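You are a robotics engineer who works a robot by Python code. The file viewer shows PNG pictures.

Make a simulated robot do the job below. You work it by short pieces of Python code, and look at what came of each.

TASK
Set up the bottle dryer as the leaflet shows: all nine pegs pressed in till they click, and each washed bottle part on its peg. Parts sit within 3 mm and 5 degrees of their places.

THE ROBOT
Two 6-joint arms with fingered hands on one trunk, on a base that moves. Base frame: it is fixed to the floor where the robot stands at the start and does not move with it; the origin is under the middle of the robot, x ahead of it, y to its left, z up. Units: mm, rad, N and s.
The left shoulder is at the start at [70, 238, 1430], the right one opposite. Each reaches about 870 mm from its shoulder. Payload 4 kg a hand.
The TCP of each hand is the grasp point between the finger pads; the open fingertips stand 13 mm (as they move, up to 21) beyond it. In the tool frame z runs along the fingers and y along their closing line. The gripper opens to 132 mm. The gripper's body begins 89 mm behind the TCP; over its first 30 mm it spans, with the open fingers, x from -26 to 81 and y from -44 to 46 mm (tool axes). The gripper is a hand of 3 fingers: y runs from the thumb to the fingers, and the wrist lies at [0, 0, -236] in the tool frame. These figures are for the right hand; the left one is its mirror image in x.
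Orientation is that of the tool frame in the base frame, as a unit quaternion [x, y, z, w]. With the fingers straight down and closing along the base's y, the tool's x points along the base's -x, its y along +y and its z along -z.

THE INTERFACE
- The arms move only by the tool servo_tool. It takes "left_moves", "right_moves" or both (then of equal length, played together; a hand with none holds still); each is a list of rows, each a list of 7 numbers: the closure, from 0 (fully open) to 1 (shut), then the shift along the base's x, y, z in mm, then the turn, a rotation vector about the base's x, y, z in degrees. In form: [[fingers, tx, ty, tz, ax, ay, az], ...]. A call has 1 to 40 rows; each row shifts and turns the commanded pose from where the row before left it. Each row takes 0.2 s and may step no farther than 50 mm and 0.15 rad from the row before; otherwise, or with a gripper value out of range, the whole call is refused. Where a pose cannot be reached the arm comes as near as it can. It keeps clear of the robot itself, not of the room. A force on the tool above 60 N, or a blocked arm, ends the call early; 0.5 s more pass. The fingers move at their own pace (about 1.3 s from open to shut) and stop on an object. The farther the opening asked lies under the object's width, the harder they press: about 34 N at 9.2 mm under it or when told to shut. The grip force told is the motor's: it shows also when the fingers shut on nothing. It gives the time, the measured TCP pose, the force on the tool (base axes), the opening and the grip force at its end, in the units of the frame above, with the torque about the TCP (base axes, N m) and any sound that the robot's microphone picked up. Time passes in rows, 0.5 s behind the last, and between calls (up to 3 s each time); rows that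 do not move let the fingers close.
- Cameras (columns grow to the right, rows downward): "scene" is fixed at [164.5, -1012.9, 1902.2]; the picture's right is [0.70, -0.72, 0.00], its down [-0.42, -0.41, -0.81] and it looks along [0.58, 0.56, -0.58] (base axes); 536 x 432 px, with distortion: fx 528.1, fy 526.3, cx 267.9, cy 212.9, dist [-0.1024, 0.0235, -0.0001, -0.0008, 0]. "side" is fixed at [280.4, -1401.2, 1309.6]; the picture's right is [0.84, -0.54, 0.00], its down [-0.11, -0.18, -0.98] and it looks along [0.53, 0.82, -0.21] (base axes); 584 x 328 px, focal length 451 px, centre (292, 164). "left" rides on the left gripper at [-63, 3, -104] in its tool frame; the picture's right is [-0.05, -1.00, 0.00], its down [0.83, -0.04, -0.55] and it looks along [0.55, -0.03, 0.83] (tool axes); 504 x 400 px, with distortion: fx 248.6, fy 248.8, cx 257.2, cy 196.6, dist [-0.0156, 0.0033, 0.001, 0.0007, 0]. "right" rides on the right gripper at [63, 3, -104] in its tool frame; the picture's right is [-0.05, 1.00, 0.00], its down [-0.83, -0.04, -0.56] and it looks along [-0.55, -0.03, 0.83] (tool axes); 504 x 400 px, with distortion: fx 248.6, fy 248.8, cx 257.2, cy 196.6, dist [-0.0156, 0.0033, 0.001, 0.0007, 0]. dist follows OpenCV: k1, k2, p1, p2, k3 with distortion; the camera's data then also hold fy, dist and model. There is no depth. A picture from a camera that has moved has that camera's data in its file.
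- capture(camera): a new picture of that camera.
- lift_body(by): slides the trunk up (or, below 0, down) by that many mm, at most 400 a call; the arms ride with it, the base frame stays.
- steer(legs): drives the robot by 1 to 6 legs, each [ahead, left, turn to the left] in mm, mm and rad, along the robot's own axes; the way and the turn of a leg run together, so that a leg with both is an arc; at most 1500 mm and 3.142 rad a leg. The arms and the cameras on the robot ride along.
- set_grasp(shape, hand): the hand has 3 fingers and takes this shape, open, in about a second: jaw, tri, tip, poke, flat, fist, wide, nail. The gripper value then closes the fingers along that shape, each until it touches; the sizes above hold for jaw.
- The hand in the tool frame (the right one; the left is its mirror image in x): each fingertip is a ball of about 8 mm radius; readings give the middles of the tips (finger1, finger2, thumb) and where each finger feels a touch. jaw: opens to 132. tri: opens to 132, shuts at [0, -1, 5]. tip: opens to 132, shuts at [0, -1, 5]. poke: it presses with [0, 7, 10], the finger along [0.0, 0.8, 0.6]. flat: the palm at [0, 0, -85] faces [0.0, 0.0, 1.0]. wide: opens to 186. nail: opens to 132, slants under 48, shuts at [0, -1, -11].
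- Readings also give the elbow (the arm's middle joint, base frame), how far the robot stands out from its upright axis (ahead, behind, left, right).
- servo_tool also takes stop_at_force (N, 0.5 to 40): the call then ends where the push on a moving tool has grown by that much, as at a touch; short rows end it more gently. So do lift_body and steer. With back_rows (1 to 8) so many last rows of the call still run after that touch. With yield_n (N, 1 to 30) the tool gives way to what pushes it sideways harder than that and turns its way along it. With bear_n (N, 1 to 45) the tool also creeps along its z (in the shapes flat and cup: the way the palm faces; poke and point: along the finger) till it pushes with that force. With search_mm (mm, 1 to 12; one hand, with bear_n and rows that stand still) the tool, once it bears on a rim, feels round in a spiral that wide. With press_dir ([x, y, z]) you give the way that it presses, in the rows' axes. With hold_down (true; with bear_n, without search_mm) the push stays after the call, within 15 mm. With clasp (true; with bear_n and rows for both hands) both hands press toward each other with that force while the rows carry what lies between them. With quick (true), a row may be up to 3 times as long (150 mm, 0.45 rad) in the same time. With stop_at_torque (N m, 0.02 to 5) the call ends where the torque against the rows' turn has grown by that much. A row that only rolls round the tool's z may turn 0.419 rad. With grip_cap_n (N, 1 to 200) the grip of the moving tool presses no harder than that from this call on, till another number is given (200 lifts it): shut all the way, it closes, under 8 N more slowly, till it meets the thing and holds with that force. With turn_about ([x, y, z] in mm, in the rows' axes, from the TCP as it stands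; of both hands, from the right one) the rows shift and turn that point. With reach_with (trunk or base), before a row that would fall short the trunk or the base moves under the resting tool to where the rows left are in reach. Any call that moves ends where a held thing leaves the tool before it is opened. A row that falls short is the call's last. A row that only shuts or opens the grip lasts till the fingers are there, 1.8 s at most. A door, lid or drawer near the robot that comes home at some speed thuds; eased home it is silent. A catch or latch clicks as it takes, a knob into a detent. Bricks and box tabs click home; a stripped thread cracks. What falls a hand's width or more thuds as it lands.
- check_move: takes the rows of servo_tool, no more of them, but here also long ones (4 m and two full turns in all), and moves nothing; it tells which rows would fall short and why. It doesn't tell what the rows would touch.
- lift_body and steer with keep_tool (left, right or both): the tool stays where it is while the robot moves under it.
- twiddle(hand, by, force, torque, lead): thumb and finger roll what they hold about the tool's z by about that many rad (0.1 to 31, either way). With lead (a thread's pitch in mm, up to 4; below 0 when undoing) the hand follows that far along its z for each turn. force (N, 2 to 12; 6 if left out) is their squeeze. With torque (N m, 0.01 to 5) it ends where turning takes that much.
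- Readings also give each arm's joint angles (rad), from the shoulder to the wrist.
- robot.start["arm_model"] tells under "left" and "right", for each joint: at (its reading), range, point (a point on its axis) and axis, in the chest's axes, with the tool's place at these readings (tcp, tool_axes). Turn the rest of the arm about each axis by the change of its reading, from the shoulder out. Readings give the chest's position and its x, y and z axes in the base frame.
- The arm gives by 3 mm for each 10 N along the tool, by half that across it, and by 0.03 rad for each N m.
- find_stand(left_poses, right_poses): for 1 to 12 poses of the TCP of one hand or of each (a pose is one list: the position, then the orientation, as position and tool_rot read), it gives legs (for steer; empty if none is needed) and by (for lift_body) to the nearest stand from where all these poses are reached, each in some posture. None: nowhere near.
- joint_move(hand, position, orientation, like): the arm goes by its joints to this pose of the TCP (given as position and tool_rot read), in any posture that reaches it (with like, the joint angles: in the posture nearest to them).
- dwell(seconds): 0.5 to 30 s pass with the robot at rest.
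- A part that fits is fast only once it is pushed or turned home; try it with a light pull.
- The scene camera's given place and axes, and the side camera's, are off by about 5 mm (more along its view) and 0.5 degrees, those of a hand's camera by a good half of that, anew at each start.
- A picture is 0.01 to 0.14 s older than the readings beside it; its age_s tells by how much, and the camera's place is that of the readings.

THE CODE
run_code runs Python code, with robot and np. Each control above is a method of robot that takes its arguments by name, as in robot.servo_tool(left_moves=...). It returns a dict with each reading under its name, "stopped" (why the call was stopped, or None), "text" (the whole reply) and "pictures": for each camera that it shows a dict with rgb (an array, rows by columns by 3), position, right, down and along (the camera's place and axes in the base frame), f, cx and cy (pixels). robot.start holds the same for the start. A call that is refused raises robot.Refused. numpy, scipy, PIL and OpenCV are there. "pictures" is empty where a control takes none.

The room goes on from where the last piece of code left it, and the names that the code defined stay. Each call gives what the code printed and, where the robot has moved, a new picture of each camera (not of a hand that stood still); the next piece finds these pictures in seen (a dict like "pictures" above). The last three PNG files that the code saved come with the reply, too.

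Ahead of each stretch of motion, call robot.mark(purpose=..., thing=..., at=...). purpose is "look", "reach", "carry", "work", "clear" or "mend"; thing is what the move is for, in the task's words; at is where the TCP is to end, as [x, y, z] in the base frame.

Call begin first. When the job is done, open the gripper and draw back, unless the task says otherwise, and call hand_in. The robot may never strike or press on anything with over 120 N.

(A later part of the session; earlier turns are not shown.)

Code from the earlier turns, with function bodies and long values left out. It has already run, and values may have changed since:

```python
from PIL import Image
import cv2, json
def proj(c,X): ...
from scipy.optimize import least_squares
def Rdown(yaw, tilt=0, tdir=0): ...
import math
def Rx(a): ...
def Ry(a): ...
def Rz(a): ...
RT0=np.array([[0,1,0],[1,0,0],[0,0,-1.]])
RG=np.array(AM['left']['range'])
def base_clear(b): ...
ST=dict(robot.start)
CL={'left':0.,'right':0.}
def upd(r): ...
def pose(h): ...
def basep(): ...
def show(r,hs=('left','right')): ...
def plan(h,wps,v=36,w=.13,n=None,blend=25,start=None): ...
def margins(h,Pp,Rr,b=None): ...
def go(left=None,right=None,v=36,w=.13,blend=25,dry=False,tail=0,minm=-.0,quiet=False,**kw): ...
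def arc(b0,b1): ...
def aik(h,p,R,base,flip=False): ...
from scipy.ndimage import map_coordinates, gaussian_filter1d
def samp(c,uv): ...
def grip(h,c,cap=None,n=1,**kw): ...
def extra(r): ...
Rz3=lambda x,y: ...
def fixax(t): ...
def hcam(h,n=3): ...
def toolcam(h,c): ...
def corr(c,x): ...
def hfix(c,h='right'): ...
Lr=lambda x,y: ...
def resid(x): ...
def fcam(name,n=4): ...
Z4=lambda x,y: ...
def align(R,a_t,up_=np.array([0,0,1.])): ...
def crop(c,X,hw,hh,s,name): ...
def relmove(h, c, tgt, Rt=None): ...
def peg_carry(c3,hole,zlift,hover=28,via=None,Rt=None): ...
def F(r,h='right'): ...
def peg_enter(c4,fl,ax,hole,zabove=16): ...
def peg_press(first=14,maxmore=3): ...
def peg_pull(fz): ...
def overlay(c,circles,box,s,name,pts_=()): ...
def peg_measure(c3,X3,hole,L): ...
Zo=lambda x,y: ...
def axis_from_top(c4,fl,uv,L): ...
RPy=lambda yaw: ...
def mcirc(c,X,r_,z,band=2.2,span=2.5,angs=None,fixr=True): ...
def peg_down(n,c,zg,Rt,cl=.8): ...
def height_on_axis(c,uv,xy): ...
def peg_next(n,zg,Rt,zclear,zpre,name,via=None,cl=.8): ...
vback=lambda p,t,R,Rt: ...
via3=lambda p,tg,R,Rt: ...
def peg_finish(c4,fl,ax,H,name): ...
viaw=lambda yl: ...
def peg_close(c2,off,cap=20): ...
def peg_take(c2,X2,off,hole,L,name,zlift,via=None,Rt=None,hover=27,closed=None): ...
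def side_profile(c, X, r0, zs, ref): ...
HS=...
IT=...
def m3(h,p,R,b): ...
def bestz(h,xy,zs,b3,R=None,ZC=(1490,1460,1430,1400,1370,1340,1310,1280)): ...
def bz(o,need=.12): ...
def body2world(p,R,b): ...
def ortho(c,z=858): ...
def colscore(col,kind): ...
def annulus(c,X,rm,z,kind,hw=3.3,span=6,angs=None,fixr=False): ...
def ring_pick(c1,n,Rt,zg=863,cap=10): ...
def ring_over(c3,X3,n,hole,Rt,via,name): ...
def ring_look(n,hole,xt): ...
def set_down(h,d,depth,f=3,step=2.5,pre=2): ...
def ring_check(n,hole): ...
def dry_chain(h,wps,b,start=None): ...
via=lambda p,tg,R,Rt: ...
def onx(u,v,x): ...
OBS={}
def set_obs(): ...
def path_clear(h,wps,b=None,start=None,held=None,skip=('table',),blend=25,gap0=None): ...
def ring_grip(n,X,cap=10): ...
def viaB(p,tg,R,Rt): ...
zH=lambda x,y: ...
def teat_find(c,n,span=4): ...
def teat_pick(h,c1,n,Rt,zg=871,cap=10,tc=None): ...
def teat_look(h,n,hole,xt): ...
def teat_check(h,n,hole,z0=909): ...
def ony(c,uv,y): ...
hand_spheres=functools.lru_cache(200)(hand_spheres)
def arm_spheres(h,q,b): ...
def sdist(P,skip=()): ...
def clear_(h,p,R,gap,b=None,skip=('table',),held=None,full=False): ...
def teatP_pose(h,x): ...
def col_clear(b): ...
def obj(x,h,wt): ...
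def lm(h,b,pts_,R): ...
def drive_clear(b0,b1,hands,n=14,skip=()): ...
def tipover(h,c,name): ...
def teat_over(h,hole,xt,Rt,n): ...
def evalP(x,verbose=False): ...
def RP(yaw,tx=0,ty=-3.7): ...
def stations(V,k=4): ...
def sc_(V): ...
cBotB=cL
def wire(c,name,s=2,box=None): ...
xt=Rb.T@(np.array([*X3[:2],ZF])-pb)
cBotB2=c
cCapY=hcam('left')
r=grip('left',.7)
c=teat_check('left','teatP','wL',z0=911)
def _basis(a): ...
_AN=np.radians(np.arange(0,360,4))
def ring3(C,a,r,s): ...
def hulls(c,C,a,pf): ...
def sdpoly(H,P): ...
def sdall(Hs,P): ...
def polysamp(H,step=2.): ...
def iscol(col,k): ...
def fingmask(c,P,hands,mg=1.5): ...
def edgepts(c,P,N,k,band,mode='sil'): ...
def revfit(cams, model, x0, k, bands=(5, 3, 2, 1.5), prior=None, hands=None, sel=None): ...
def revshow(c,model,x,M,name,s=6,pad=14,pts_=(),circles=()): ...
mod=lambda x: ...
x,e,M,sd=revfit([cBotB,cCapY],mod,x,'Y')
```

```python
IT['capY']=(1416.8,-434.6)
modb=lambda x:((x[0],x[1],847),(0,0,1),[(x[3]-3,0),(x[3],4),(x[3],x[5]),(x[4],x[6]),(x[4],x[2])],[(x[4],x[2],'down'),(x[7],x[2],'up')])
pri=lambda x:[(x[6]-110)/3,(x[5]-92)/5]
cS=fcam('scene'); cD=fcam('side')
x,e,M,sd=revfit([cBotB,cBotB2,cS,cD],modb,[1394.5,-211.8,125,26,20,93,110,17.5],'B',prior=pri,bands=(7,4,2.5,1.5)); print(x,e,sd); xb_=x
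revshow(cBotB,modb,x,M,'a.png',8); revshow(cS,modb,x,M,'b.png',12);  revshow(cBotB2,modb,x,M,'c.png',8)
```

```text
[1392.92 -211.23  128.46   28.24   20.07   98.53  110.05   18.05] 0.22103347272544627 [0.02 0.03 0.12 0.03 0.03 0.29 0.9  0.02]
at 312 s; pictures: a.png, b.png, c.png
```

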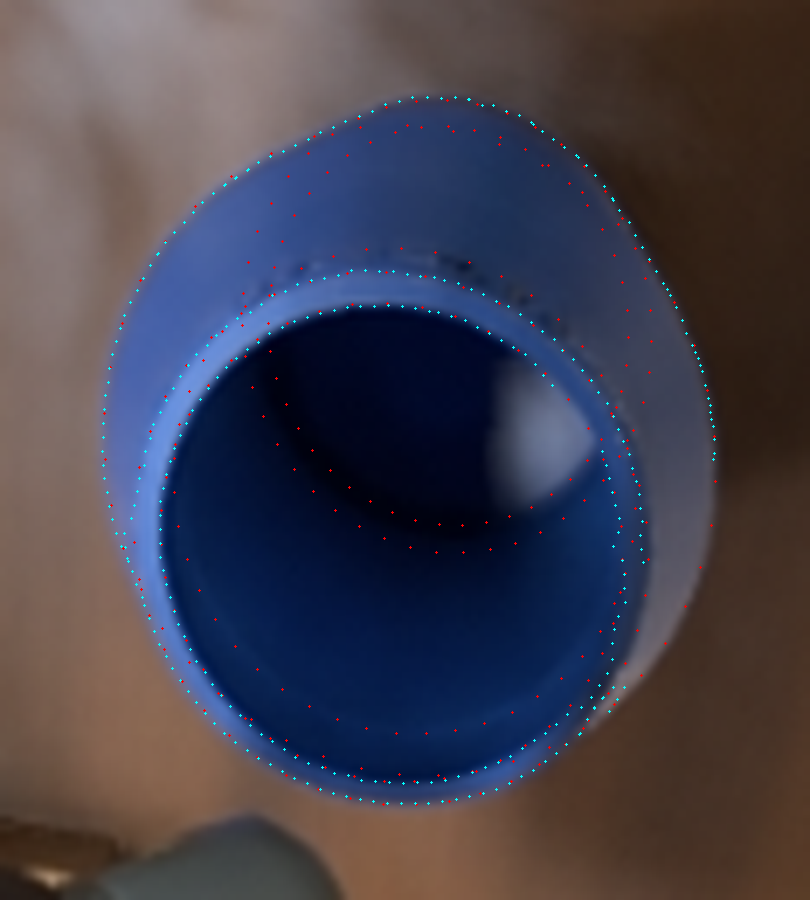

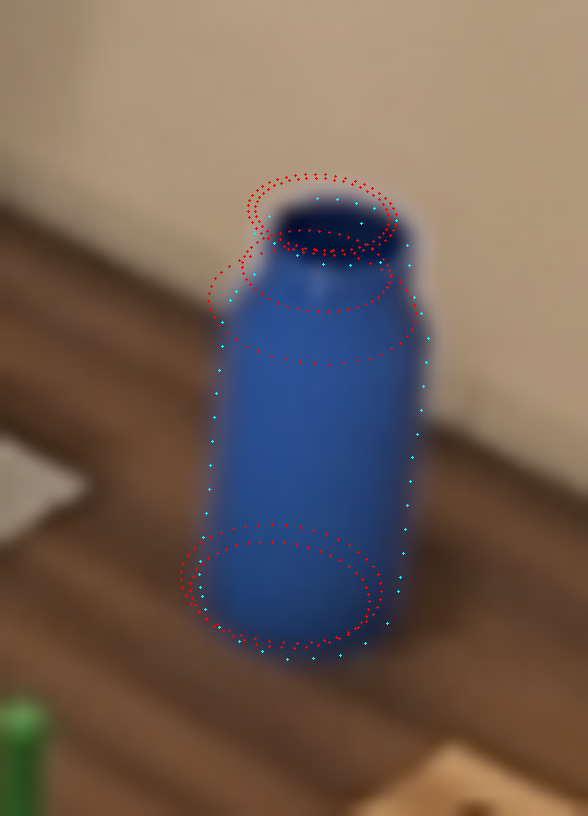

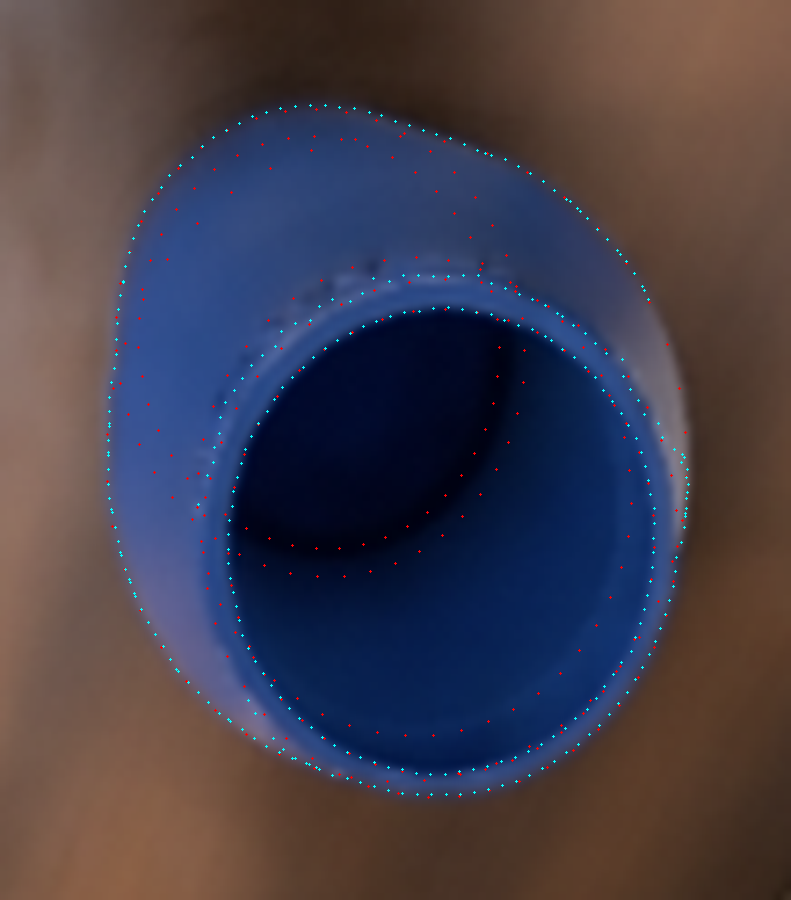

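```python
IT['botB']=(1393,-211.2)
for n in ('botY','botB','botP'): OBS[n]=(*IT[n],28.5,976)
for n in ('capY','capB','capP'): OBS[n]=(*IT[n],27.5,901)
print(RG)
def Rhand(h,phi,psi=0):
    # body-frame orientation: hand points inward; camera direction phi (0 up, 90 back); psi turns the pair about the vertical
    z=np.array([0,-1.,0]) if h=='left' else np.array([0,1.,0])
    cam=np.array([-math.sin(math.radians(phi)),0,math.cos(math.radians(phi))])
    x=-cam if h=='left' else cam
    return Rz(math.radians(psi))@np.stack([x,np.cross(z,x),z],1)
b00=(0,0,0,0)
for xh in (330,380,430,480):
  for zh in (-300,-350,-400):
    o=[]
    for h,phi,y in (('left',90,25),('left',90,100),('right',0,-25),('right',0,-120)):
        q,m,el,d=aik(h,np.array([xh,y,zh]),Rhand(h,phi),b00); o.append(round(m,2))
    print(xh,zh,o,aik('left',np.array([xh,25,zh]),Rhand('left',90),b00)[0],aik('right',np.array([xh,-25,zh]),Rhand('right',0),b00)[0])
```

```text
[[-1.15  2.97]
 [-0.4   2.57]
 [ 0.    0.  ]
 [ 0.03  2.51]
 [-2.86  2.86]
 [-2.01  2.01]
 [-3.    3.  ]]
330 -300 [0.26, 0.57, 0.26, 0.59] [-0.27  0.1   0.    1.99  1.67 -1.53 -1.43] [-0.27  0.1   0.    1.99  1.67 -1.53  0.14]
330 -350 [0.25, 0.51, 0.25, 0.51] [-0.27  0.09  0.    1.82  1.65 -1.55 -1.59] [-0.27  0.09  0.    1.82  1.65 -1.55 -0.01]
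330 -400 [0.23, 0.44, 0.23, 0.44] [-0.24  0.07  0.    1.64  1.64 -1.57 -1.74] [-0.24  0.07  0.    1.64  1.64 -1.57 -0.17]
380 -300 [0.25, 0.52, 0.25, 0.52] [-0.11  0.09  0.    1.84  1.65 -1.55 -1.41] [-0.11  0.09  0.    1.84  1.65 -1.55  0.16]
380 -350 [0.23, 0.46, 0.23, 0.45] [-0.11  0.07  0.    1.68  1.64 -1.56 -1.57] [-0.11  0.07  0.    1.68  1.64 -1.56  0.  ]
380 -400 [0.22, 0.41, 0.22, 0.39] [-0.09  0.06  0.    1.5   1.63 -1.58 -1.73] [-0.09  0.06  0.    1.5   1.63 -1.58 -0.16]
430 -300 [0.23, 0.46, 0.23, 0.45] [ 0.04  0.07  0.    1.68  1.64 -1.56 -1.42] [ 0.04  0.07  0.    1.68  1.64 -1.56  0.15]
430 -350 [0.22, 0.41, 0.22, 0.4] [ 0.04  0.06  0.    1.52  1.63 -1.57 -1.58] [ 0.04  0.06  0.    1.52  1.63 -1.57 -0.01]
430 -400 [0.21, 0.37, 0.21, 0.35] [ 0.08  0.05  0.    1.32  1.62 -1.58 -1.74] [ 0.08  0.05  0.    1.32  1.62 -1.58 -0.17]
480 -300 [0.22, 0.4, 0.22, 0.39] [ 0.2   0.06  0.    1.49  1.63 -1.58 -1.45] [ 0.2   0.06  0.    1.49  1.63 -1.58  0.12]
480 -350 [0.21, 0.37, 0.21, 0.35] [ 0.21  0.05  0.    1.32  1.62 -1.58 -1.61] [ 0.21  0.05  0.    1.32  1.62 -1.58 -0.04]
480 -400 [0.21, 0.34, 0.21, 0.31] [ 0.25  0.05  0.    1.1   1.61 -1.59 -1.79] [ 0.25  0.05  0.    1.1   1.61 -1.59 -0.22]
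at 312 s; pictures: none, as the robot has not moved
```

```python
def mpick(n,b,yaw=None):
    zs=(890,935) if n[0]=='c' else (940,1005)
    return min(aik('left',np.array([*IT[n],z]),Rdown(180+b[2] if yaw is None else yaw),b)[1] for z in zs)
def mplace(k,b,yaw=None):
    zs=(905,962) if k[0]=='k' else (950,1062)
    return min(aik('right',np.array([*HS[k],z]),Rdown(b[2]-45 if yaw is None else yaw),b)[1] for z in zs)
def search(items,hds,zc=1490,xs=range(520,830,15),ys=range(-430,-200,15)):
    res=[]
    for hd in hds:
        for bx in xs:
            for by in ys:
                b=(bx,by,hd,zc)
                if base_clear(b)<30: continue
                ms=[]
                for n in items:
                    ms.append(mpick(n,b) if n in IT else mplace(n,b))
                    if ms[-1]<-.1: break
                res.append((round(min(ms),2),b,np.round(ms,2).tolist(),round(base_clear(b))))
    res.sort(reverse=True); return res[:5]
for items,hds in ((['capB','capP','kR','kM','kL'],(5,10,15,20,25,30)),(['capB','capP','botP','kR','kM','kL','gL'],(5,10,15,20,25,30)),(['botP','gL'],(5,10,15,20,25,30,35)),(['botY','gR'],(-10,-5,0,5,10)),(['gM'],(0,10,20,30,40))):
    print(items)
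    for x_ in search(items,hds): print('  ',x_)
```

```text
['capB', 'capP', 'kR', 'kM', 'kL']
   (-0.02, (685, -265, 25, 1490), [0.09, -0.02, 0.45, 0.29, -0.02], 43)
   (-0.04, (670, -280, 25, 1490), [-0.04, 0.01, 0.45, 0.27, -0.04], 50)
   (-0.05, (715, -250, 25, 1490), [0.03, -0.05, 0.38, 0.32, -0.04], 42)
   (-0.05, (700, -295, 30, 1490), [-0.02, -0.03, 0.38, 0.29, -0.05], 68)
   (-0.06, (715, -280, 30, 1490), [0.04, -0.06, 0.35, 0.32, -0.04], 62)
['capB', 'capP', 'botP', 'kR', 'kM', 'kL', 'gL']
   (-0.04, (670, -280, 25, 1490), [-0.04, 0.01, 0.26, 0.45, 0.27, -0.04, -0.04], 50)
   (-0.06, (700, -265, 25, 1490), [0.07, -0.02, 0.21, 0.41, 0.28, -0.06, -0.06], 49)
   (-0.06, (685, -265, 25, 1490), [0.09, -0.02, 0.22, 0.45, 0.29, -0.02, -0.06], 43)
   (-0.06, (670, -250, 20, 1490), [0.13, 0.02, 0.21, 0.42, 0.26, -0.06, -0.03], 31)
   (-0.07, (715, -250, 25, 1490), [0.03, -0.05, 0.18, 0.38, 0.32, -0.04, -0.07], 42)
['botP', 'gL']
   (0.11, (550, -280, 15, 1490), [0.19, 0.11], 34)
   (0.1, (580, -295, 20, 1490), [0.19, 0.1], 42)
   (0.08, (595, -295, 20, 1490), [0.36, 0.08], 47)
   (0.08, (565, -280, 15, 1490), [0.36, 0.08], 38)
   (0.07, (595, -280, 20, 1490), [0.36, 0.07], 33)
['botY', 'gR']
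   (0.09, (550, -415, 10, 1490), [0.09, 0.09], 142)
   (0.09, (535, -370, 5, 1490), [0.09, 0.12], 148)
   (0.07, (550, -340, 0, 1490), [0.08, 0.07], 130)
   (0.07, (550, -370, 5, 1490), [0.07, 0.09], 150)
   (0.07, (550, -385, 5, 1490), [0.1, 0.07], 153)
['gM']
   (0.36, (655, -310, 40, 1490), [0.36], 34)
   (0.35, (670, -310, 40, 1490), [0.35], 39)
   (0.31, (685, -310, 40, 1490), [0.31], 47)
   (0.28, (565, -310, 40, 1490), [0.28], 30)
   (0.27, (700, -310, 40, 1490), [0.27], 55)
at 312 s; pictures: none, as the robot has not moved
```

```python
def planY():
    p,R=pose('left'); b=basep(); Rc=Rdown(140)
    for zt in (1070,1100,1130):
        w=[(p+[0,0,45],R,.7),((1130,-325,1020),RP(146,0,-6),.6),((*IT['capY'],zt),Rc,.47)]
        dz=zt-948; b2=(*b[:3],b[3]-dz)
        print(zt,path_clear('left',w,blend=30,skip=('teatPp','wL')),[round(aik('left',np.array([*IT['capY'],z]),Rc,b2)[1],2) for z in (948,894)],clear_('left',np.array([*IT['capY'],894]),Rc,70,b2,skip=('capY','table'),full=True)[:2],clear_('right',pose('right')[0]-[0,0,dz],pose('right')[1],72,b2,skip=()))
planY()
```

```text
1070 clear 27.6 (teatBp at [1016. -284.  932.]), margin 0.18 [0.33, 0.3] [(37.8, 'wallB'), (128.4, 'gL')] (264.2, 'table')
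1100 clear 27.6 (teatBp at [1016. -284.  932.]), margin 0.14 [0.24, 0.4] [(37.8, 'wallB'), (98.8, 'gL')] (257.3, 'table')
1130 clear 27.6 (teatBp at [1016. -284.  932.]), margin 0.09 [0.17, 0.31] [(37.8, 'wallB'), (73.7, 'gL')] (253.6, 'table')
at 312 s; pictures: none, as the robot has not moved
```

```python
CAP=[(22.5,0),(24.7,2.5),(27.2,52)]; HC=52.
def cap_table(c,n,hands=None,free=False,name='a.png'):
    if free: mod=lambda x:((x[0],x[1],847+x[5]),(0,0,1),[(x[3]-2,0),(x[3],2.5),(x[4],x[2])],[(x[4]-x[6],x[2],'up'),(x[4],x[2],'down')]); x0=[*IT[n],52,24.7,27.2,0,1.8]; pri=lambda x:[x[5]/.5]
    else: mod=lambda x:((x[0],x[1],847+x[2]),(0,0,1),CAP,[(CAP[-1][0]-1.8,HC,'up')]); x0=[*IT[n],0]; pri=lambda x:[x[2]/1.]
    x,e,M,sd=revfit([c],mod,x0,n[-1],prior=pri,hands=hands,bands=(9,5,2.5,1.5)); print(n,x,round(e,2),sd); revshow(c,mod,x,M,name,7); return x,e
def goY():
    p,R=pose('left'); Rc=Rdown(140)
    robot.mark(purpose='reach',thing='yellow cap',at=[*IT['capY'],894])
    r=go(left=[(p+[0,0,45],R,.7),((1130,-325,1020),RP(146,0,-6),.6),((*IT['capY'],1080),Rc,.47)],v=40,blend=30)
    if r['stopped']: return
    r=upd(robot.lift_body(by=-130)); show(r,('left',))
goY()
c1=hcam('left'); x,e=cap_table(c1,'capY',[{'left':c1['tool']}],free=True)
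```

```text
left rows 15 min margin 0.170 at 11 q end [ 0.78  0.41  0.    0.89  0.29 -1.71 -1.78] elbow [1135. -292. 1301.]
t 315.2 stopped: None base [ 666.8 -355.5  -42.9 1488.4]
  left [1417.4 -436.6 1079.7] z [-0.004, 0.001, -1.0] x [0.77, -0.638, -0.004] F [-1.1, 0.3, -0.6] M [-0.01, -0.01, 0.01] gap 69.3 grip 0.0
     q [0.812, 0.393, 0.0, 0.853, 0.267, -1.7, -1.773] tips [[-11.3, 42.9, 4.2], [12.2, 42.3, 7.2], [-0.6, -44.3, 3.9]]
  + left joints allow a turn about the tool's z of [1.222, -4.712]
t 317.4 stopped: None base [ 666.8 -355.5  -42.9 1359.2]
  left [1418.5 -434.9  951. ] z [-0.002, 0.005, -1.0] x [0.767, -0.641, -0.005] F [-0.1, -0.3, 0.3] M [0.0, 0.01, -0.01] gap 69.3 grip 0.1
     q [0.815, 0.393, 0.0, 0.846, 0.265, -1.696, -1.78] tips [[-11.3, 42.9, 4.2], [12.2, 42.3, 7.2], [-0.6, -44.3, 3.9]]
capY [1416.91 -434.96   51.48   25.57   27.37   -0.      1.88] 0.14 [0.18 0.13 0.55 0.18 0.1  0.15 0.04]
at 317 s; pictures: scene, right, left, side, a.png
```

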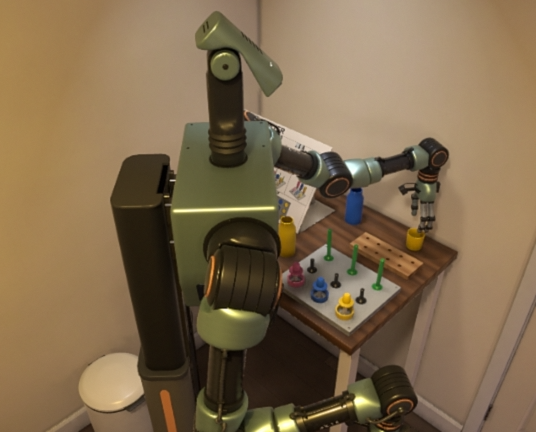

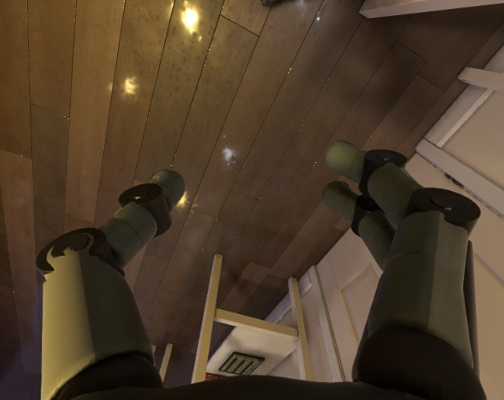

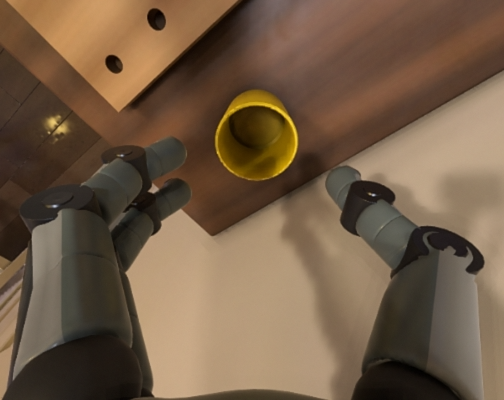

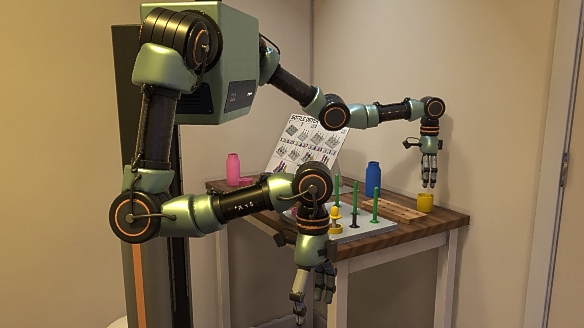

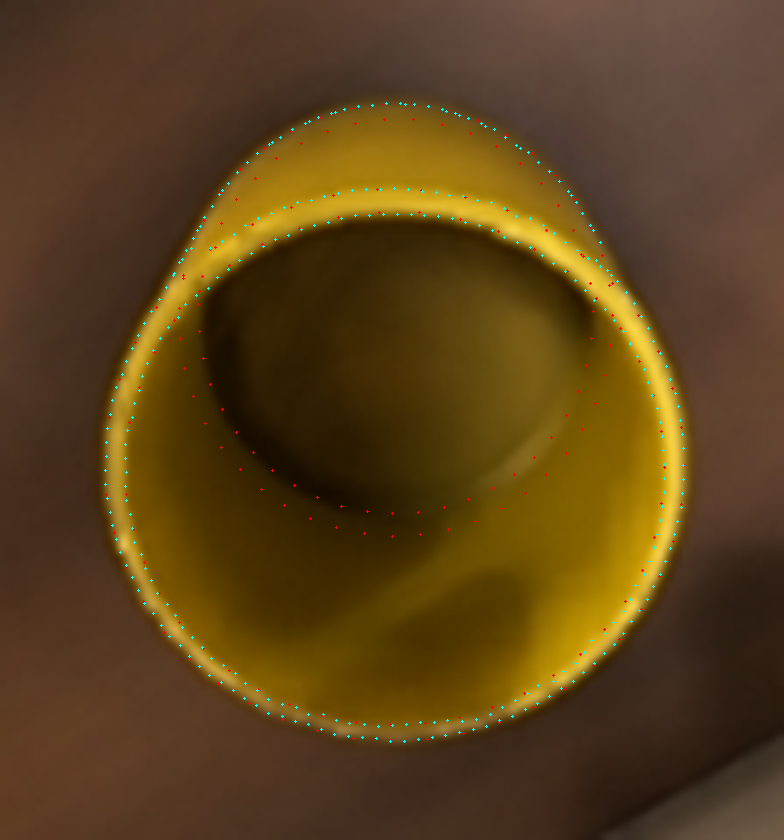

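```python
CAP=[(23.2,0),(25.2,2.5),(27.3,51.7)]; HC=51.7
BOT=[(25.2,0),(28.2,4),(28.2,98),(20.1,112),(20.1,128)]; HB=128.
TCC={'left':np.array([.7,1.25,0]),'right':np.array([-1,1.25,0])}
def part_pick(c1,X,Rt,zg,cap,copen):
    h='left'; t=np.array([*X[:2],zg])-Rt@TCC[h]; t,Rr=relmove(h,c1,t,Rt); p=pose(h)[0]
    r=go(left=[((*t[:2],p[2]-(p[2]-t[2])*.3),Rr,copen),(t,Rr,copen)],v=20,blend=6,quiet=True); print(pose(h)[0],'F',r[h+'_ft_force'],r.get(h+'_touch'),r['stopped'])
    if r['stopped'] or r.get(h+'_touch'): return r
    r=upd(robot.servo_tool(left_moves=[[1,0,0,0,0,0,0]]*3,grip_cap_n=cap)); CL[h]=1
    print('gap',r[h+'_finger_gap'],'grip',r[h+'_finger_force'],'tips',r[h+'_fingertips'],'touch',r.get(h+'_touch'),'F',F(r,h),r.get('heard'),r['stopped'])
    return r
def held_fit(cams,hands,n,C0,a0,ex=(),name='a.png',bands=(6,4,2.5,1.5),w=(3,3,2,4,4),sel=None,names=None):
    pf=CAP if n[0]=='c' else BOT; a0,u,v=_basis(a0); sm=pf[-1][1]/2; M0=np.array(C0)+a0*sm
    def mod(x):
        a=a0+u*math.radians(x[3])+v*math.radians(x[4]); a/=np.linalg.norm(a)
        return M0+u*x[0]+v*x[1]+a0*x[2]-a*sm,a,pf,list(ex)
    x,e,M,sd=revfit(cams,mod,np.zeros(5),n[-1],prior=lambda x:.3*x/np.array(w),hands=hands,bands=bands,sel=sel)
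    for c,nm in zip(cams,names or [name,'b.png']): revshow(c,mod,x,M,nm,7)
    C,a,_,_=mod(x); print(n,'fit',x,'e',round(e,2),'sd',sd,'npts',[len(m[2]) for m in M]); return C,a
def in_tool(c,C,a):
    pb,Rb=c['tool']; return Rb.T@(C-pb),Rb.T@a
r=part_pick(c1,x,Rdown(140),894,12,.47)
c3=hcam('left'); C,a=held_fit([c3],[{'left':c3['tool']}],'capY',(x[0],x[1],847),(0,0,1),ex=[(25.4,HC,'up')]); HL=in_tool(c3,C,a); print(C,a,HL)
```

```text
[1418.6 -434.9  893.4] F [0.5, -0.6, -0.5] None None
gap 45.3 grip 12.7 tips [[-12.0, 30.8, 4.2], [11.3, 31.4, 4.6], [0.3, -30.7, 3.8]] touch [[-9.7, 25.1, 5.5], [10.1, 26.2, 5.1], [-1.3, -25.0, 3.8]] F [0.14 0.05 0.02] None None
capY fit [ 0.16  0.75  1.09 -0.34 -0.43] e 0.23 sd [0.04 0.03 0.08 0.08 0.06] npts [138, 117]
[1415.96 -434.65  848.09] [ 0.01 -0.01  1.  ] (array([-0.05,  0.92, 45.01]), array([ 0.01,  0.  , -1.  ]))
at 321 s; pictures: scene, left, side, a.png
```

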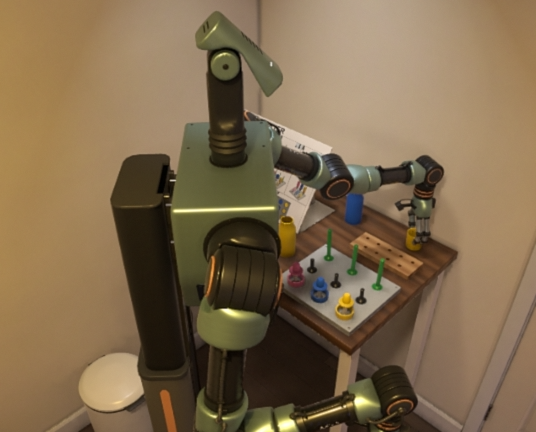

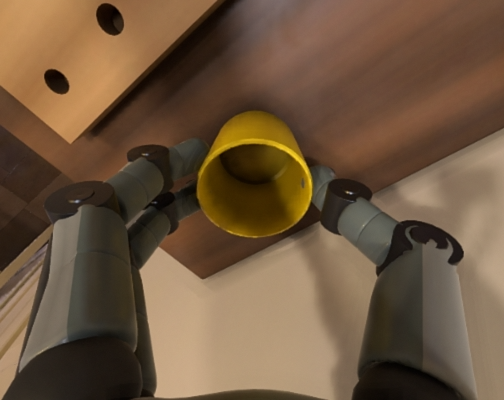

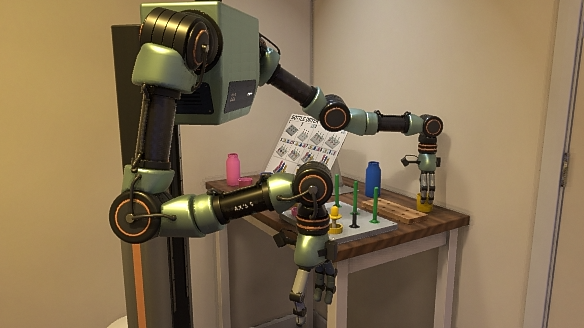

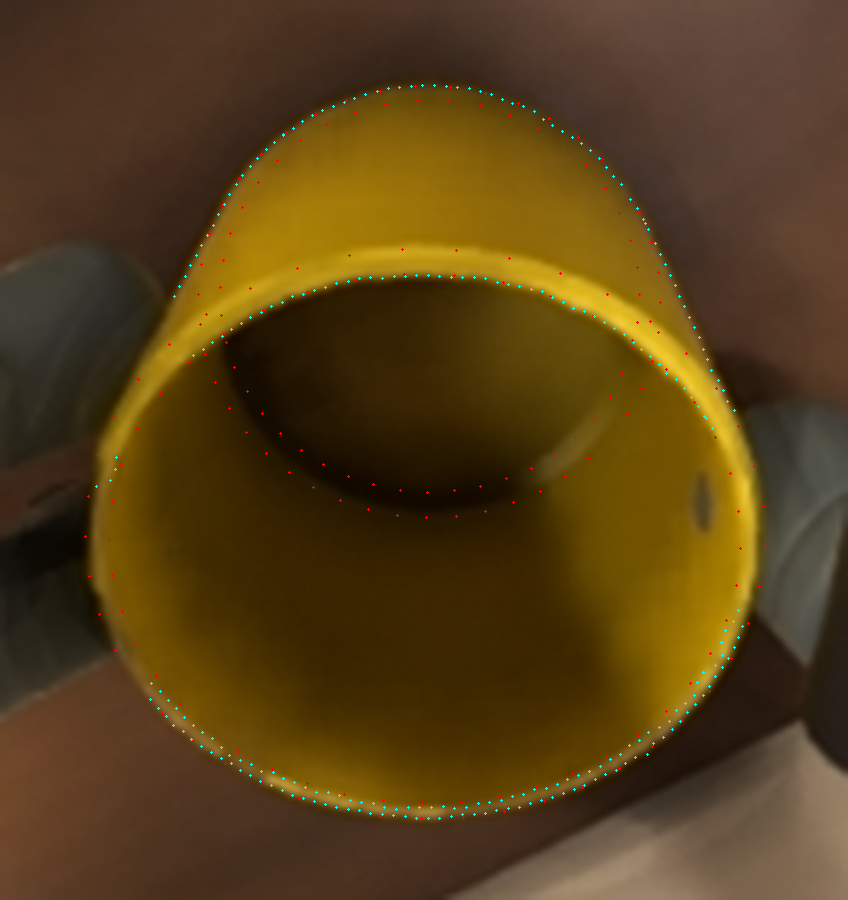

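```python
OBS.pop('capY',None)
def held_sph(n,Ht):
    C,a=Ht; pf=CAP if n[0]=='c' else BOT; S=[]; a,u,v=_basis(a)
    for s in np.linspace(3,pf[-1][1]-3,4 if n[0]=='c' else 8):
        r=np.interp(s,[k[1] for k in pf],[k[0] for k in pf])
        for t in np.radians(np.arange(0,360,30)): S.append([*(C+a*s+(r-3)*(u*np.cos(t)+v*np.sin(t))),3.5])
    return np.array(S)
HB_=np.array([400,0,-340.])   # flip point in the body frame
def flip_poses(b,Ht,srec,back=55,phi=90):
    # left pose, right grasp pose, right ready pose; srec = distance of the right fingertips from the closed end
    pl,Rl=body2world(HB_+[0,25,0],Rhand('left',phi),b); C=pl+Rl@Ht[0]; a=Rl@Ht[1]
    Rr=align(body2world(HB_,Rhand('right',phi-90),b)[1],np.array([0,0,1.]),a)
    pr=C+a*(srec-4.5)-Rr@TCC['right']
    return (pl,Rl),(pr,Rr),(pr-a*back,Rr)
def planY2():
    b=basep(); b2=(*b[:3],b[3]+130); p,R=pose('left'); pr,Rr=pose('right'); hs=held_sph('capY',HL)
    L,G,Rd=flip_poses(b2,HL,13); print(L[0],G[0],Rd[0])
    wl=[((1380,-445,1075),R,1),(*L,1)]
    print(path_clear('left',wl,b2,start=(p+[0,0,130],R),held=hs,gap0=46,skip=()))
    print(path_clear('right',[(*Rd,.47)],b2,start=(pr+[0,0,130],Rr),skip=()))
    for bA in ((685,-258,17,b2[3]),(690,-262,20,b2[3])):
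        print(bA,arc(b2,bA),drive_clear(b2,bA,{'left':(*L,46,hs),'right':(*Rd,70,None)}),[round(mplace(k,bA),2) for k in('kR','kM')],[round(mpick(k,bA),2) for k in('capB','capP')])
planY2()
```

```text
[ 977.02 -609.24 1149.1 ] [ 951.31 -635.18 1151.02] [ 913.48 -675.1  1151.01]
clear 38.7 (wallB at [1416. -434. 1023.]), margin 0.13
clear 281.9 (teatYp at [ 913. -675. 1151.]), margin -0.02
(685, -258, 17, 1489.1) [-4.2671583505327355, 103.75468145385194, 1.044705972839036] [(np.float64(46.085731823019614), 'base'), (249.49179524953047, 'col'), (109.7, 'left:botY'), (122.0, 'right:gR')] [0.35, 0.15] [0.18, 0.12]
(690, -262, 20, 1489.1) [4.4321993536887945, 101.24449834877922, 1.097065850398866] [(np.float64(48.674124794652926), 'base'), (249.49179524953047, 'col'), (109.6, 'left:botY'), (121.5, 'right:gR')] [0.4, 0.2] [0.14, 0.07]
at 321 s; pictures: none, as the robot has not moved
```

```python
def planY3():
    b=basep(); b2=(*b[:3],b[3]+130); pr,Rr=pose('right'); L,G,Rd=flip_poses(b2,HL,13)
    rows,Pp,RR=plan('right',[(*Rd,.47)],start=(pr+[0,0,130],Rr))
    for k in margins('right',Pp,RR,b2): print(round(k[1],2),k[0])
planY3()
```

```text
0.14 [-0.27  0.18  0.    2.14  0.18 -1.87 -1.13]
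0.11 [-0.24  0.19  0.    2.13  0.23 -1.9  -1.09]
0.06 [-0.2   0.22  0.    2.11  0.33 -1.95 -1.01]
0.01 [-0.14  0.25  0.    2.07  0.48 -1.99 -0.89]
-0.01 [-0.09  0.28  0.    2.02  0.63 -2.02 -0.78]
-0.02 [-0.05  0.3   0.    1.97  0.78 -2.02 -0.67]
-0.01 [-0.02  0.32  0.    1.92  0.91 -2.01 -0.57]
0.02 [ 0.01  0.33  0.    1.87  1.04 -1.99 -0.48]
0.05 [ 0.02  0.34  0.    1.83  1.15 -1.96 -0.4 ]
0.08 [ 0.03  0.34  0.    1.79  1.26 -1.92 -0.33]
0.13 [ 0.04  0.34  0.    1.75  1.35 -1.88 -0.26]
0.18 [ 0.03  0.33  0.    1.72  1.44 -1.83 -0.2 ]
0.23 [ 0.02  0.32  0.    1.69  1.52 -1.78 -0.15]
0.28 [ 0.01  0.3   0.    1.67  1.6  -1.72 -0.1 ]
0.34 [-0.01  0.27  0.    1.66  1.66 -1.67 -0.06]
0.4 [-0.04  0.24  0.    1.66  1.72 -1.61 -0.02]
0.38 [-0.06  0.22  0.    1.66  1.76 -1.56  0.01]
0.36 [-0.07  0.2   0.    1.66  1.77 -1.54  0.02]
at 321 s; pictures: none, as the robot has not moved
```

```python
def afk(h,q,b):
    s=1 if h=='left' else -1; Rb=Rz(math.radians(b[2])); sh=Rb@np.array([71,238*s,0])+[b[0],b[1],b[3]]
    R2=Rb@Ry(-q[0])@Rx(s*q[1]); R3=R2@Ry(-q[3]); wr=sh+R2@np.array([30,0,-320])+R3@np.array([-30,0,-315])
    Rl=R3@Rz(s*q[4])@Ry(-q[5])@Rz(s*q[6])@RT0; return wr+236*Rl[:,2],Rl
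def jpath(h,A_,B_,b,c0,c1=None,n=6,lift=0):
    qa=aik(h,np.array(A_[0],float),A_[1],b)[0]; qb=aik(h,np.array(B_[0],float),B_[1],b)[0]; c1=c0 if c1 is None else c1; w=[]
    for t in np.linspace(0,1,n+1)[1:-1]:
        p,R=afk(h,qa*(1-t)+qb*t,b); w.append((p+[0,0,lift*4*t*(1-t)],R,c0+(c1-c0)*t))
    return w+[(np.array(B_[0],float),B_[1],c1)]
def planY4():
    b=basep(); b2=(*b[:3],b[3]+130); p,R=pose('left'); pr,Rr=pose('right'); hs=held_sph('capY',HL); L,G,Rd=flip_poses(b2,HL,13)
    print(afk('left',aik('left',p,R,b)[0],b)[0],p)
    wl=jpath('left',(p+[0,0,130],R),L,b2,1); wr=jpath('right',(pr+[0,0,130],Rr),Rd,b2,.47)
    print([w[0].round() for w in wl]); print([w[0].round() for w in wr])
    print(path_clear('left',wl,b2,start=(p+[0,0,130],R),held=hs,gap0=46,skip=()))
    print(path_clear('right',wr,b2,start=(pr+[0,0,130],Rr),skip=()))
planY4()
```

```text
[1416.4 -433.9  893.1] [1416.4 -433.9  893.1]
[array([1350., -497.,  997.]), array([1272., -550.,  989.]), array([1189., -589., 1001.]), array([1108., -613., 1034.]), array([1036., -620., 1085.]), array([ 977., -609., 1149.])]
[array([ 765., -740.,  997.]), array([ 805., -707., 1004.]), array([ 841., -680., 1026.]), array([ 871., -664., 1061.]), array([ 896., -662., 1104.]), array([ 913., -675., 1151.])]
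clear 38.7 (wallB at [1416. -434. 1023.]), margin 0.23
clear 233.4 (table at [ 859. -671. 1047.]), margin 0.14
at 321 s; pictures: none, as the robot has not moved
```

```python
def doY():
    bA=(688,-260,19)
    robot.mark(purpose='carry',thing='yellow cap',at=[1058,-106,1149])
    r=upd(robot.lift_body(by=130)); print(r['stopped'],pose('left')[0],r['left_finger_gap'],r.get('left_touch'))
    if r['stopped']: return
    b=basep(); L,G,Rd=flip_poses(b,HL,13)
    r=go(left=jpath('left',pose('left'),L,b,1,lift=35),right=jpath('right',pose('right'),Rd,b,.47,lift=10),v=42,w=.14,blend=40)
    if r['stopped']: return
    r=upd(robot.steer(legs=[arc(basep(),bA)])); show(r)
doY()
cl=hcam('left'); cr=hcam('right'); hd={'left':cl['tool'],'right':cr['tool']}
pb,Rb=cl['tool']
C,a=held_fit([cl],[hd],'capY',pb+Rb@HL[0],Rb@HL[1],ex=[(25.4,HC,'up')]); HL=in_tool(cl,C,a); print(HL)
C2,a2=held_fit([cr],[hd],'capY',C,a,name='b.png'); print(C,a,C2,a2,in_tool(cr,C,a),in_tool(cr,C2,a2))
```

```text
None [1418.2 -434.8 1022.6] 45.3 [[-8.9, 24.1, 4.6], [9.7, 26.1, 5.4], [0.5, -25.2, 4.2]]
left rows 17 min margin 0.231 at 17 q end [-0.05  0.07  0.    1.66  1.64 -1.56 -1.54] elbow [ 906. -222. 1169.]
right rows 17 min margin 0.138 at 1 q end [-0.07  0.2   0.    1.66  1.77 -1.54  0.02] elbow [ 520. -631. 1174.]
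t 327.9 stopped: None base [ 666.8 -355.5  -42.9 1489.7]
  left [ 976.2 -609.2 1149.8] z [-0.681, -0.733, -0.001] x [0.733, -0.681, 0.001] F [1.2, -0.2, 0.1] M [0.03, 0.0, -0.02] gap 45.3 grip 11.8
     q [-0.038, 0.065, 0.0, 1.649, 1.635, -1.569, -1.532] tips [[-12.0, 30.8, 4.2], [11.3, 31.4, 4.6], [0.3, -30.7, 3.8]]
  right [ 913.1 -675.8 1149.6] z [0.688, 0.725, -0.001] x [0.001, 0.001, 1.0] F [-0.3, 0.2, 0.3] M [0.02, -0.01, 0.0] gap 71.1 grip 0.1
     q [-0.052, 0.209, 0.0, 1.642, 1.778, -1.541, 0.017] tips [[11.8, 44.1, 5.0], [-11.8, 43.5, 4.4], [0.3, -45.4, 4.0]]
  + left_touch [[-8.5, 24.9, 5.1], [10.1, 26.1, 4.7], [1.0, -25.0, 3.3]]
  + left joints allow a turn about the tool's z of [1.396, -4.538]
  + right joints allow a turn about the tool's z of [2.967, -2.967]
t 331.3 stopped: None base [ 681.8 -258.    20.8 1490.2]
  left [1054.2  -92.4 1149.9] z [0.353, -0.935, -0.001] x [0.935, 0.353, 0.0] F [0.3, -0.1, 0.1] M [0.03, 0.01, 0.02] gap 45.3 grip 12.1
     q [-0.038, 0.065, 0.0, 1.649, 1.635, -1.569, -1.532] tips [[-12.0, 30.8, 4.2], [11.3, 31.4, 4.6], [0.3, -30.7, 3.8]]
  right [1085.4 -178.9 1148.8] z [-0.341, 0.94, -0.002] x [0.002, 0.002, 1.0] F [-0.3, 0.7, -0.4] M [-0.02, 0.02, 0.01] gap 71.1 grip 0.2
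     q [-0.056, 0.211, 0.0, 1.646, 1.778, -1.541, 0.017] tips [[11.8, 44.1, 5.0], [-11.8, 43.5, 4.4], [0.3, -45.4, 4.0]]
  + left_touch [[-8.7, 25.4, 5.1], [9.7, 25.8, 4.9], [-0.9, -25.7, 4.1]]
capY fit [ 0.33  0.39 -0.25 -2.84 -0.22] e 0.31 sd [0.06 0.12 0.13 0.16 0.15] npts [82, 89]
(array([-0.54, -0.69, 45.22]), array([ 0.01,  0.05, -1.  ]))
capY fit [3.43 0.99 8.12 0.91 1.62] e 0.09 sd [0.13 0.05 0.24 0.36 0.17] npts [113]
[1070.4  -134.64 1148.71] [-0.34  0.94  0.05] [1067.4  -126.92 1146.1 ] [-0.37  0.93  0.03] (array([ 0.23,  0.9 , 47.28]), array([0.05, 0.  , 1.  ])) (array([-2.36,  0.72, 55.57]), array([ 0.04, -0.03,  1.  ]))
at 331 s; pictures: scene, right, left, side, a.png, b.png
```

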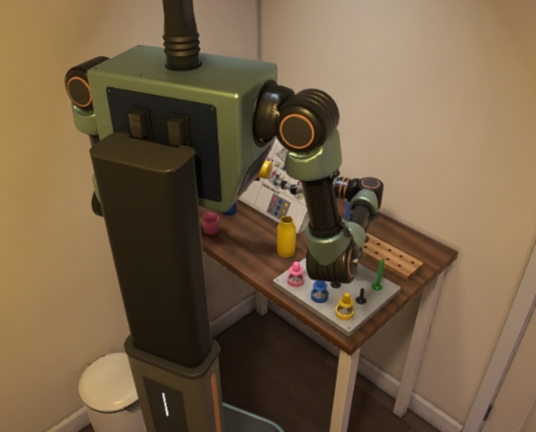

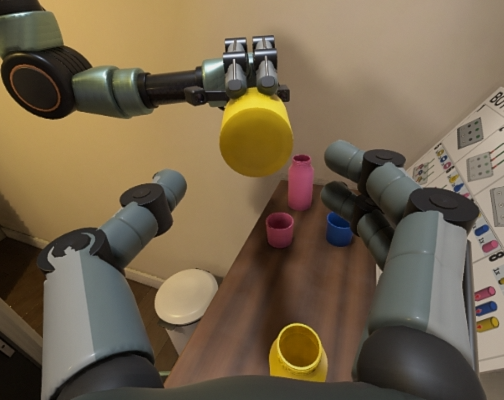

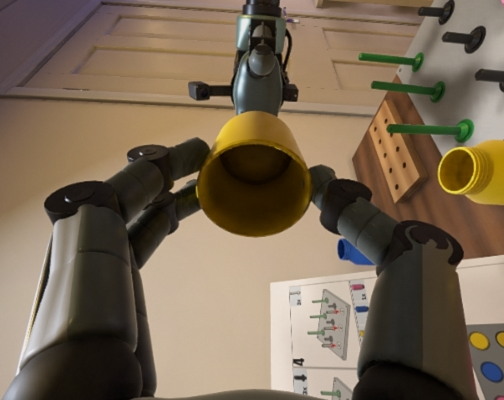

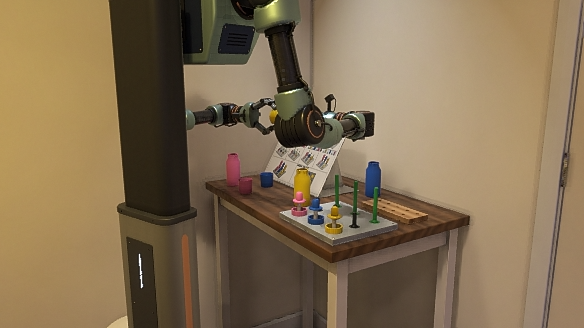

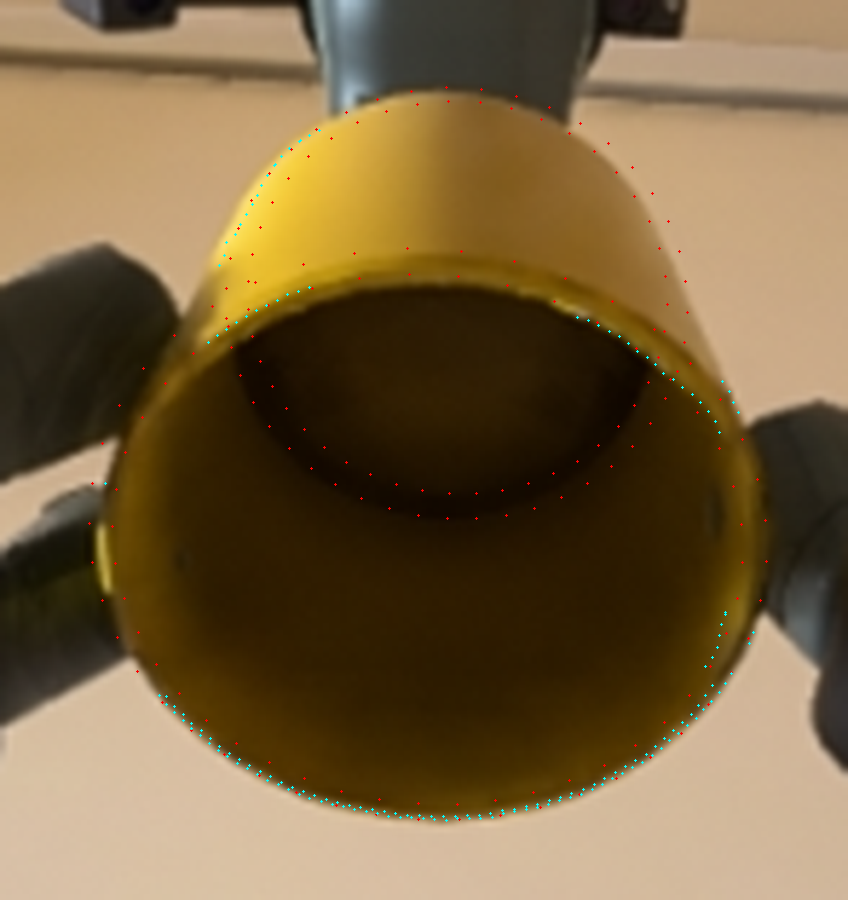

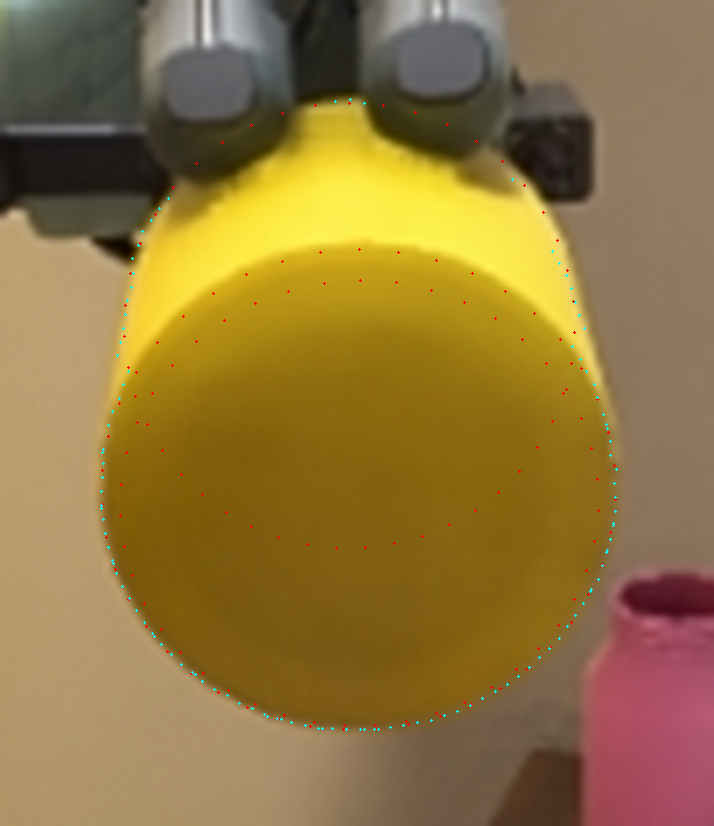

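```python
def chroma(col,k):
    r,g,b=col[...,0]+4,col[...,1]+4,col[...,2]+4
    return {'Y':(np.minimum(g,r)-b)/(g+b),'B':(b-r)/(b+r),'P':.6*(r-g)/(r+g)+(b-g)/(b+g)}[k]
def edgepts(c,P,N,k,band,mode='sil'):
    t=np.arange(-band-1.5,band+1.51,.25); col=samp(c,P[:,None]+N[:,None]*t[None,:,None]); cs=gaussian_filter1d(col,2,axis=1)
    g=np.linalg.norm(np.gradient(cs,axis=1),axis=2); n=len(t); sh=6; okj=np.zeros(g.shape,bool)
    if mode=='sil':
        ch=chroma(cs,k); okj[:,sh:-sh]=(ch[:,:-2*sh]-ch[:,2*sh:]>.08)&(ch[:,:-2*sh]>{'Y':.22,'B':.08,'P':.15}[k])&(ch[:,2*sh:]<{'Y':.5,'B':.2,'P':.22}[k])
    else: okj[:,sh:-sh]=True
    if mode in('up','down'):
        lum=np.gradient(cs.sum(2),axis=1); okj&=(lum>0) if mode=='up' else (lum<0)
    j=(g*okj).argmax(1); i=np.arange(len(P)); gm=g[i,j]
    w=np.clip(g-.55*gm[:,None],0,None)*(np.abs(np.arange(n)[None]-j[:,None])<=5); te=(w*t).sum(1)/(w.sum(1)+1e-9)
    ok=okj[i,j]&(gm>1.0)&(P[:,0]>4)&(P[:,1]>4)&(P[:,0]<c['rgb'].shape[1]-5)&(P[:,1]<c['rgb'].shape[0]-5)
    return P+N*te[:,None],ok
def prof_fit():
    # views: c1 (on the table), c3 (gripped, on the table), cl and cr (flip pose); each gets its own small pose offset through a moved camera
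    pb,Rb=cl['tool']; Ht=(np.array([-.05,.92,45.6]),np.array([.0,0,-1.])); Cw=pb+Rb@Ht[0]; aw=Rb@Ht[1]
    views=[(c1,np.array([1416.9,-435,847]),np.array([0,0,1.]),{'left':c1['tool']}),(c3,np.array([1416.2,-434.7,847]),np.array([0,0,1.]),{'left':c3['tool']}),(cl,Cw,aw,hd),(cr,Cw,aw,hd),(cBotB,np.array([1416.5,-435,847]),np.array([0,0,1.]),{})]
    def mk(x,i):
        c,C,a,_=views[i]; a,u,v=_basis(a); d=x[7+3*i:10+3*i]
        return C+u*d[0]+v*d[1]+a*d[2],a,[(x[0],0),(x[1],x[2]),(x[3],x[4]),(x[5],x[6])]
    x=np.r_[20,23.5,2.5,25,9,27.1,51.7,np.zeros(15)]
    for band in (4,2.5,1.5):
        E=[]
        for i,(c,_,_,hh) in enumerate(views):
            Hs=hulls(c,*mk(x,i)); PN=[polysamp(H) for H in Hs]; P=np.vstack([p for p,n in PN]); N=np.vstack([n for p,n in PN]); on=sdall(Hs,P)>-.12; P,N=P[on],N[on]
            e_,ok=edgepts(c,P,N,'Y',band); E.append(e_[ok&~fingmask(c,P,hh)])
        def res(x): return np.concatenate([sdall(hulls(views[i][0],*mk(x,i)),E[i]) for i in range(5)]+[x[7:]/1.0,[(x[2]-2.5)/1,(x[4]-9)/3,(x[0]-20)/3]])
        s=least_squares(res,x,jac=lambda x:np.stack([(res(x+e*.05)-res(x-e*.05))/.1 for e in np.eye(len(x))],1),loss='cauchy',f_scale=.4,max_nfev=10); x=s.x
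    print(x[:7],x[7:].reshape(5,3),np.median(np.abs(s.fun)))
    for i,nm in((2,'a.png'),(3,'b.png'),(1,'c.png')): revshow(views[i][0],lambda x:(*mk(x,i),[]),x,[(views[i][0],None,E[i])],nm,7)
    return x
xp=prof_fit()
```

```text
[20.   24.77  2.27 25.12  4.82 27.11 53.06] [[ 0.5   0.64 -0.06]
 [ 0.08  0.35  0.19]
 [ 0.04 -0.13 -1.08]
 [ 2.24  0.61  5.56]
 [ 0.36  0.02 -0.42]] 0.10516138941813287
at 331 s; pictures: a.png, b.png, c.png
```

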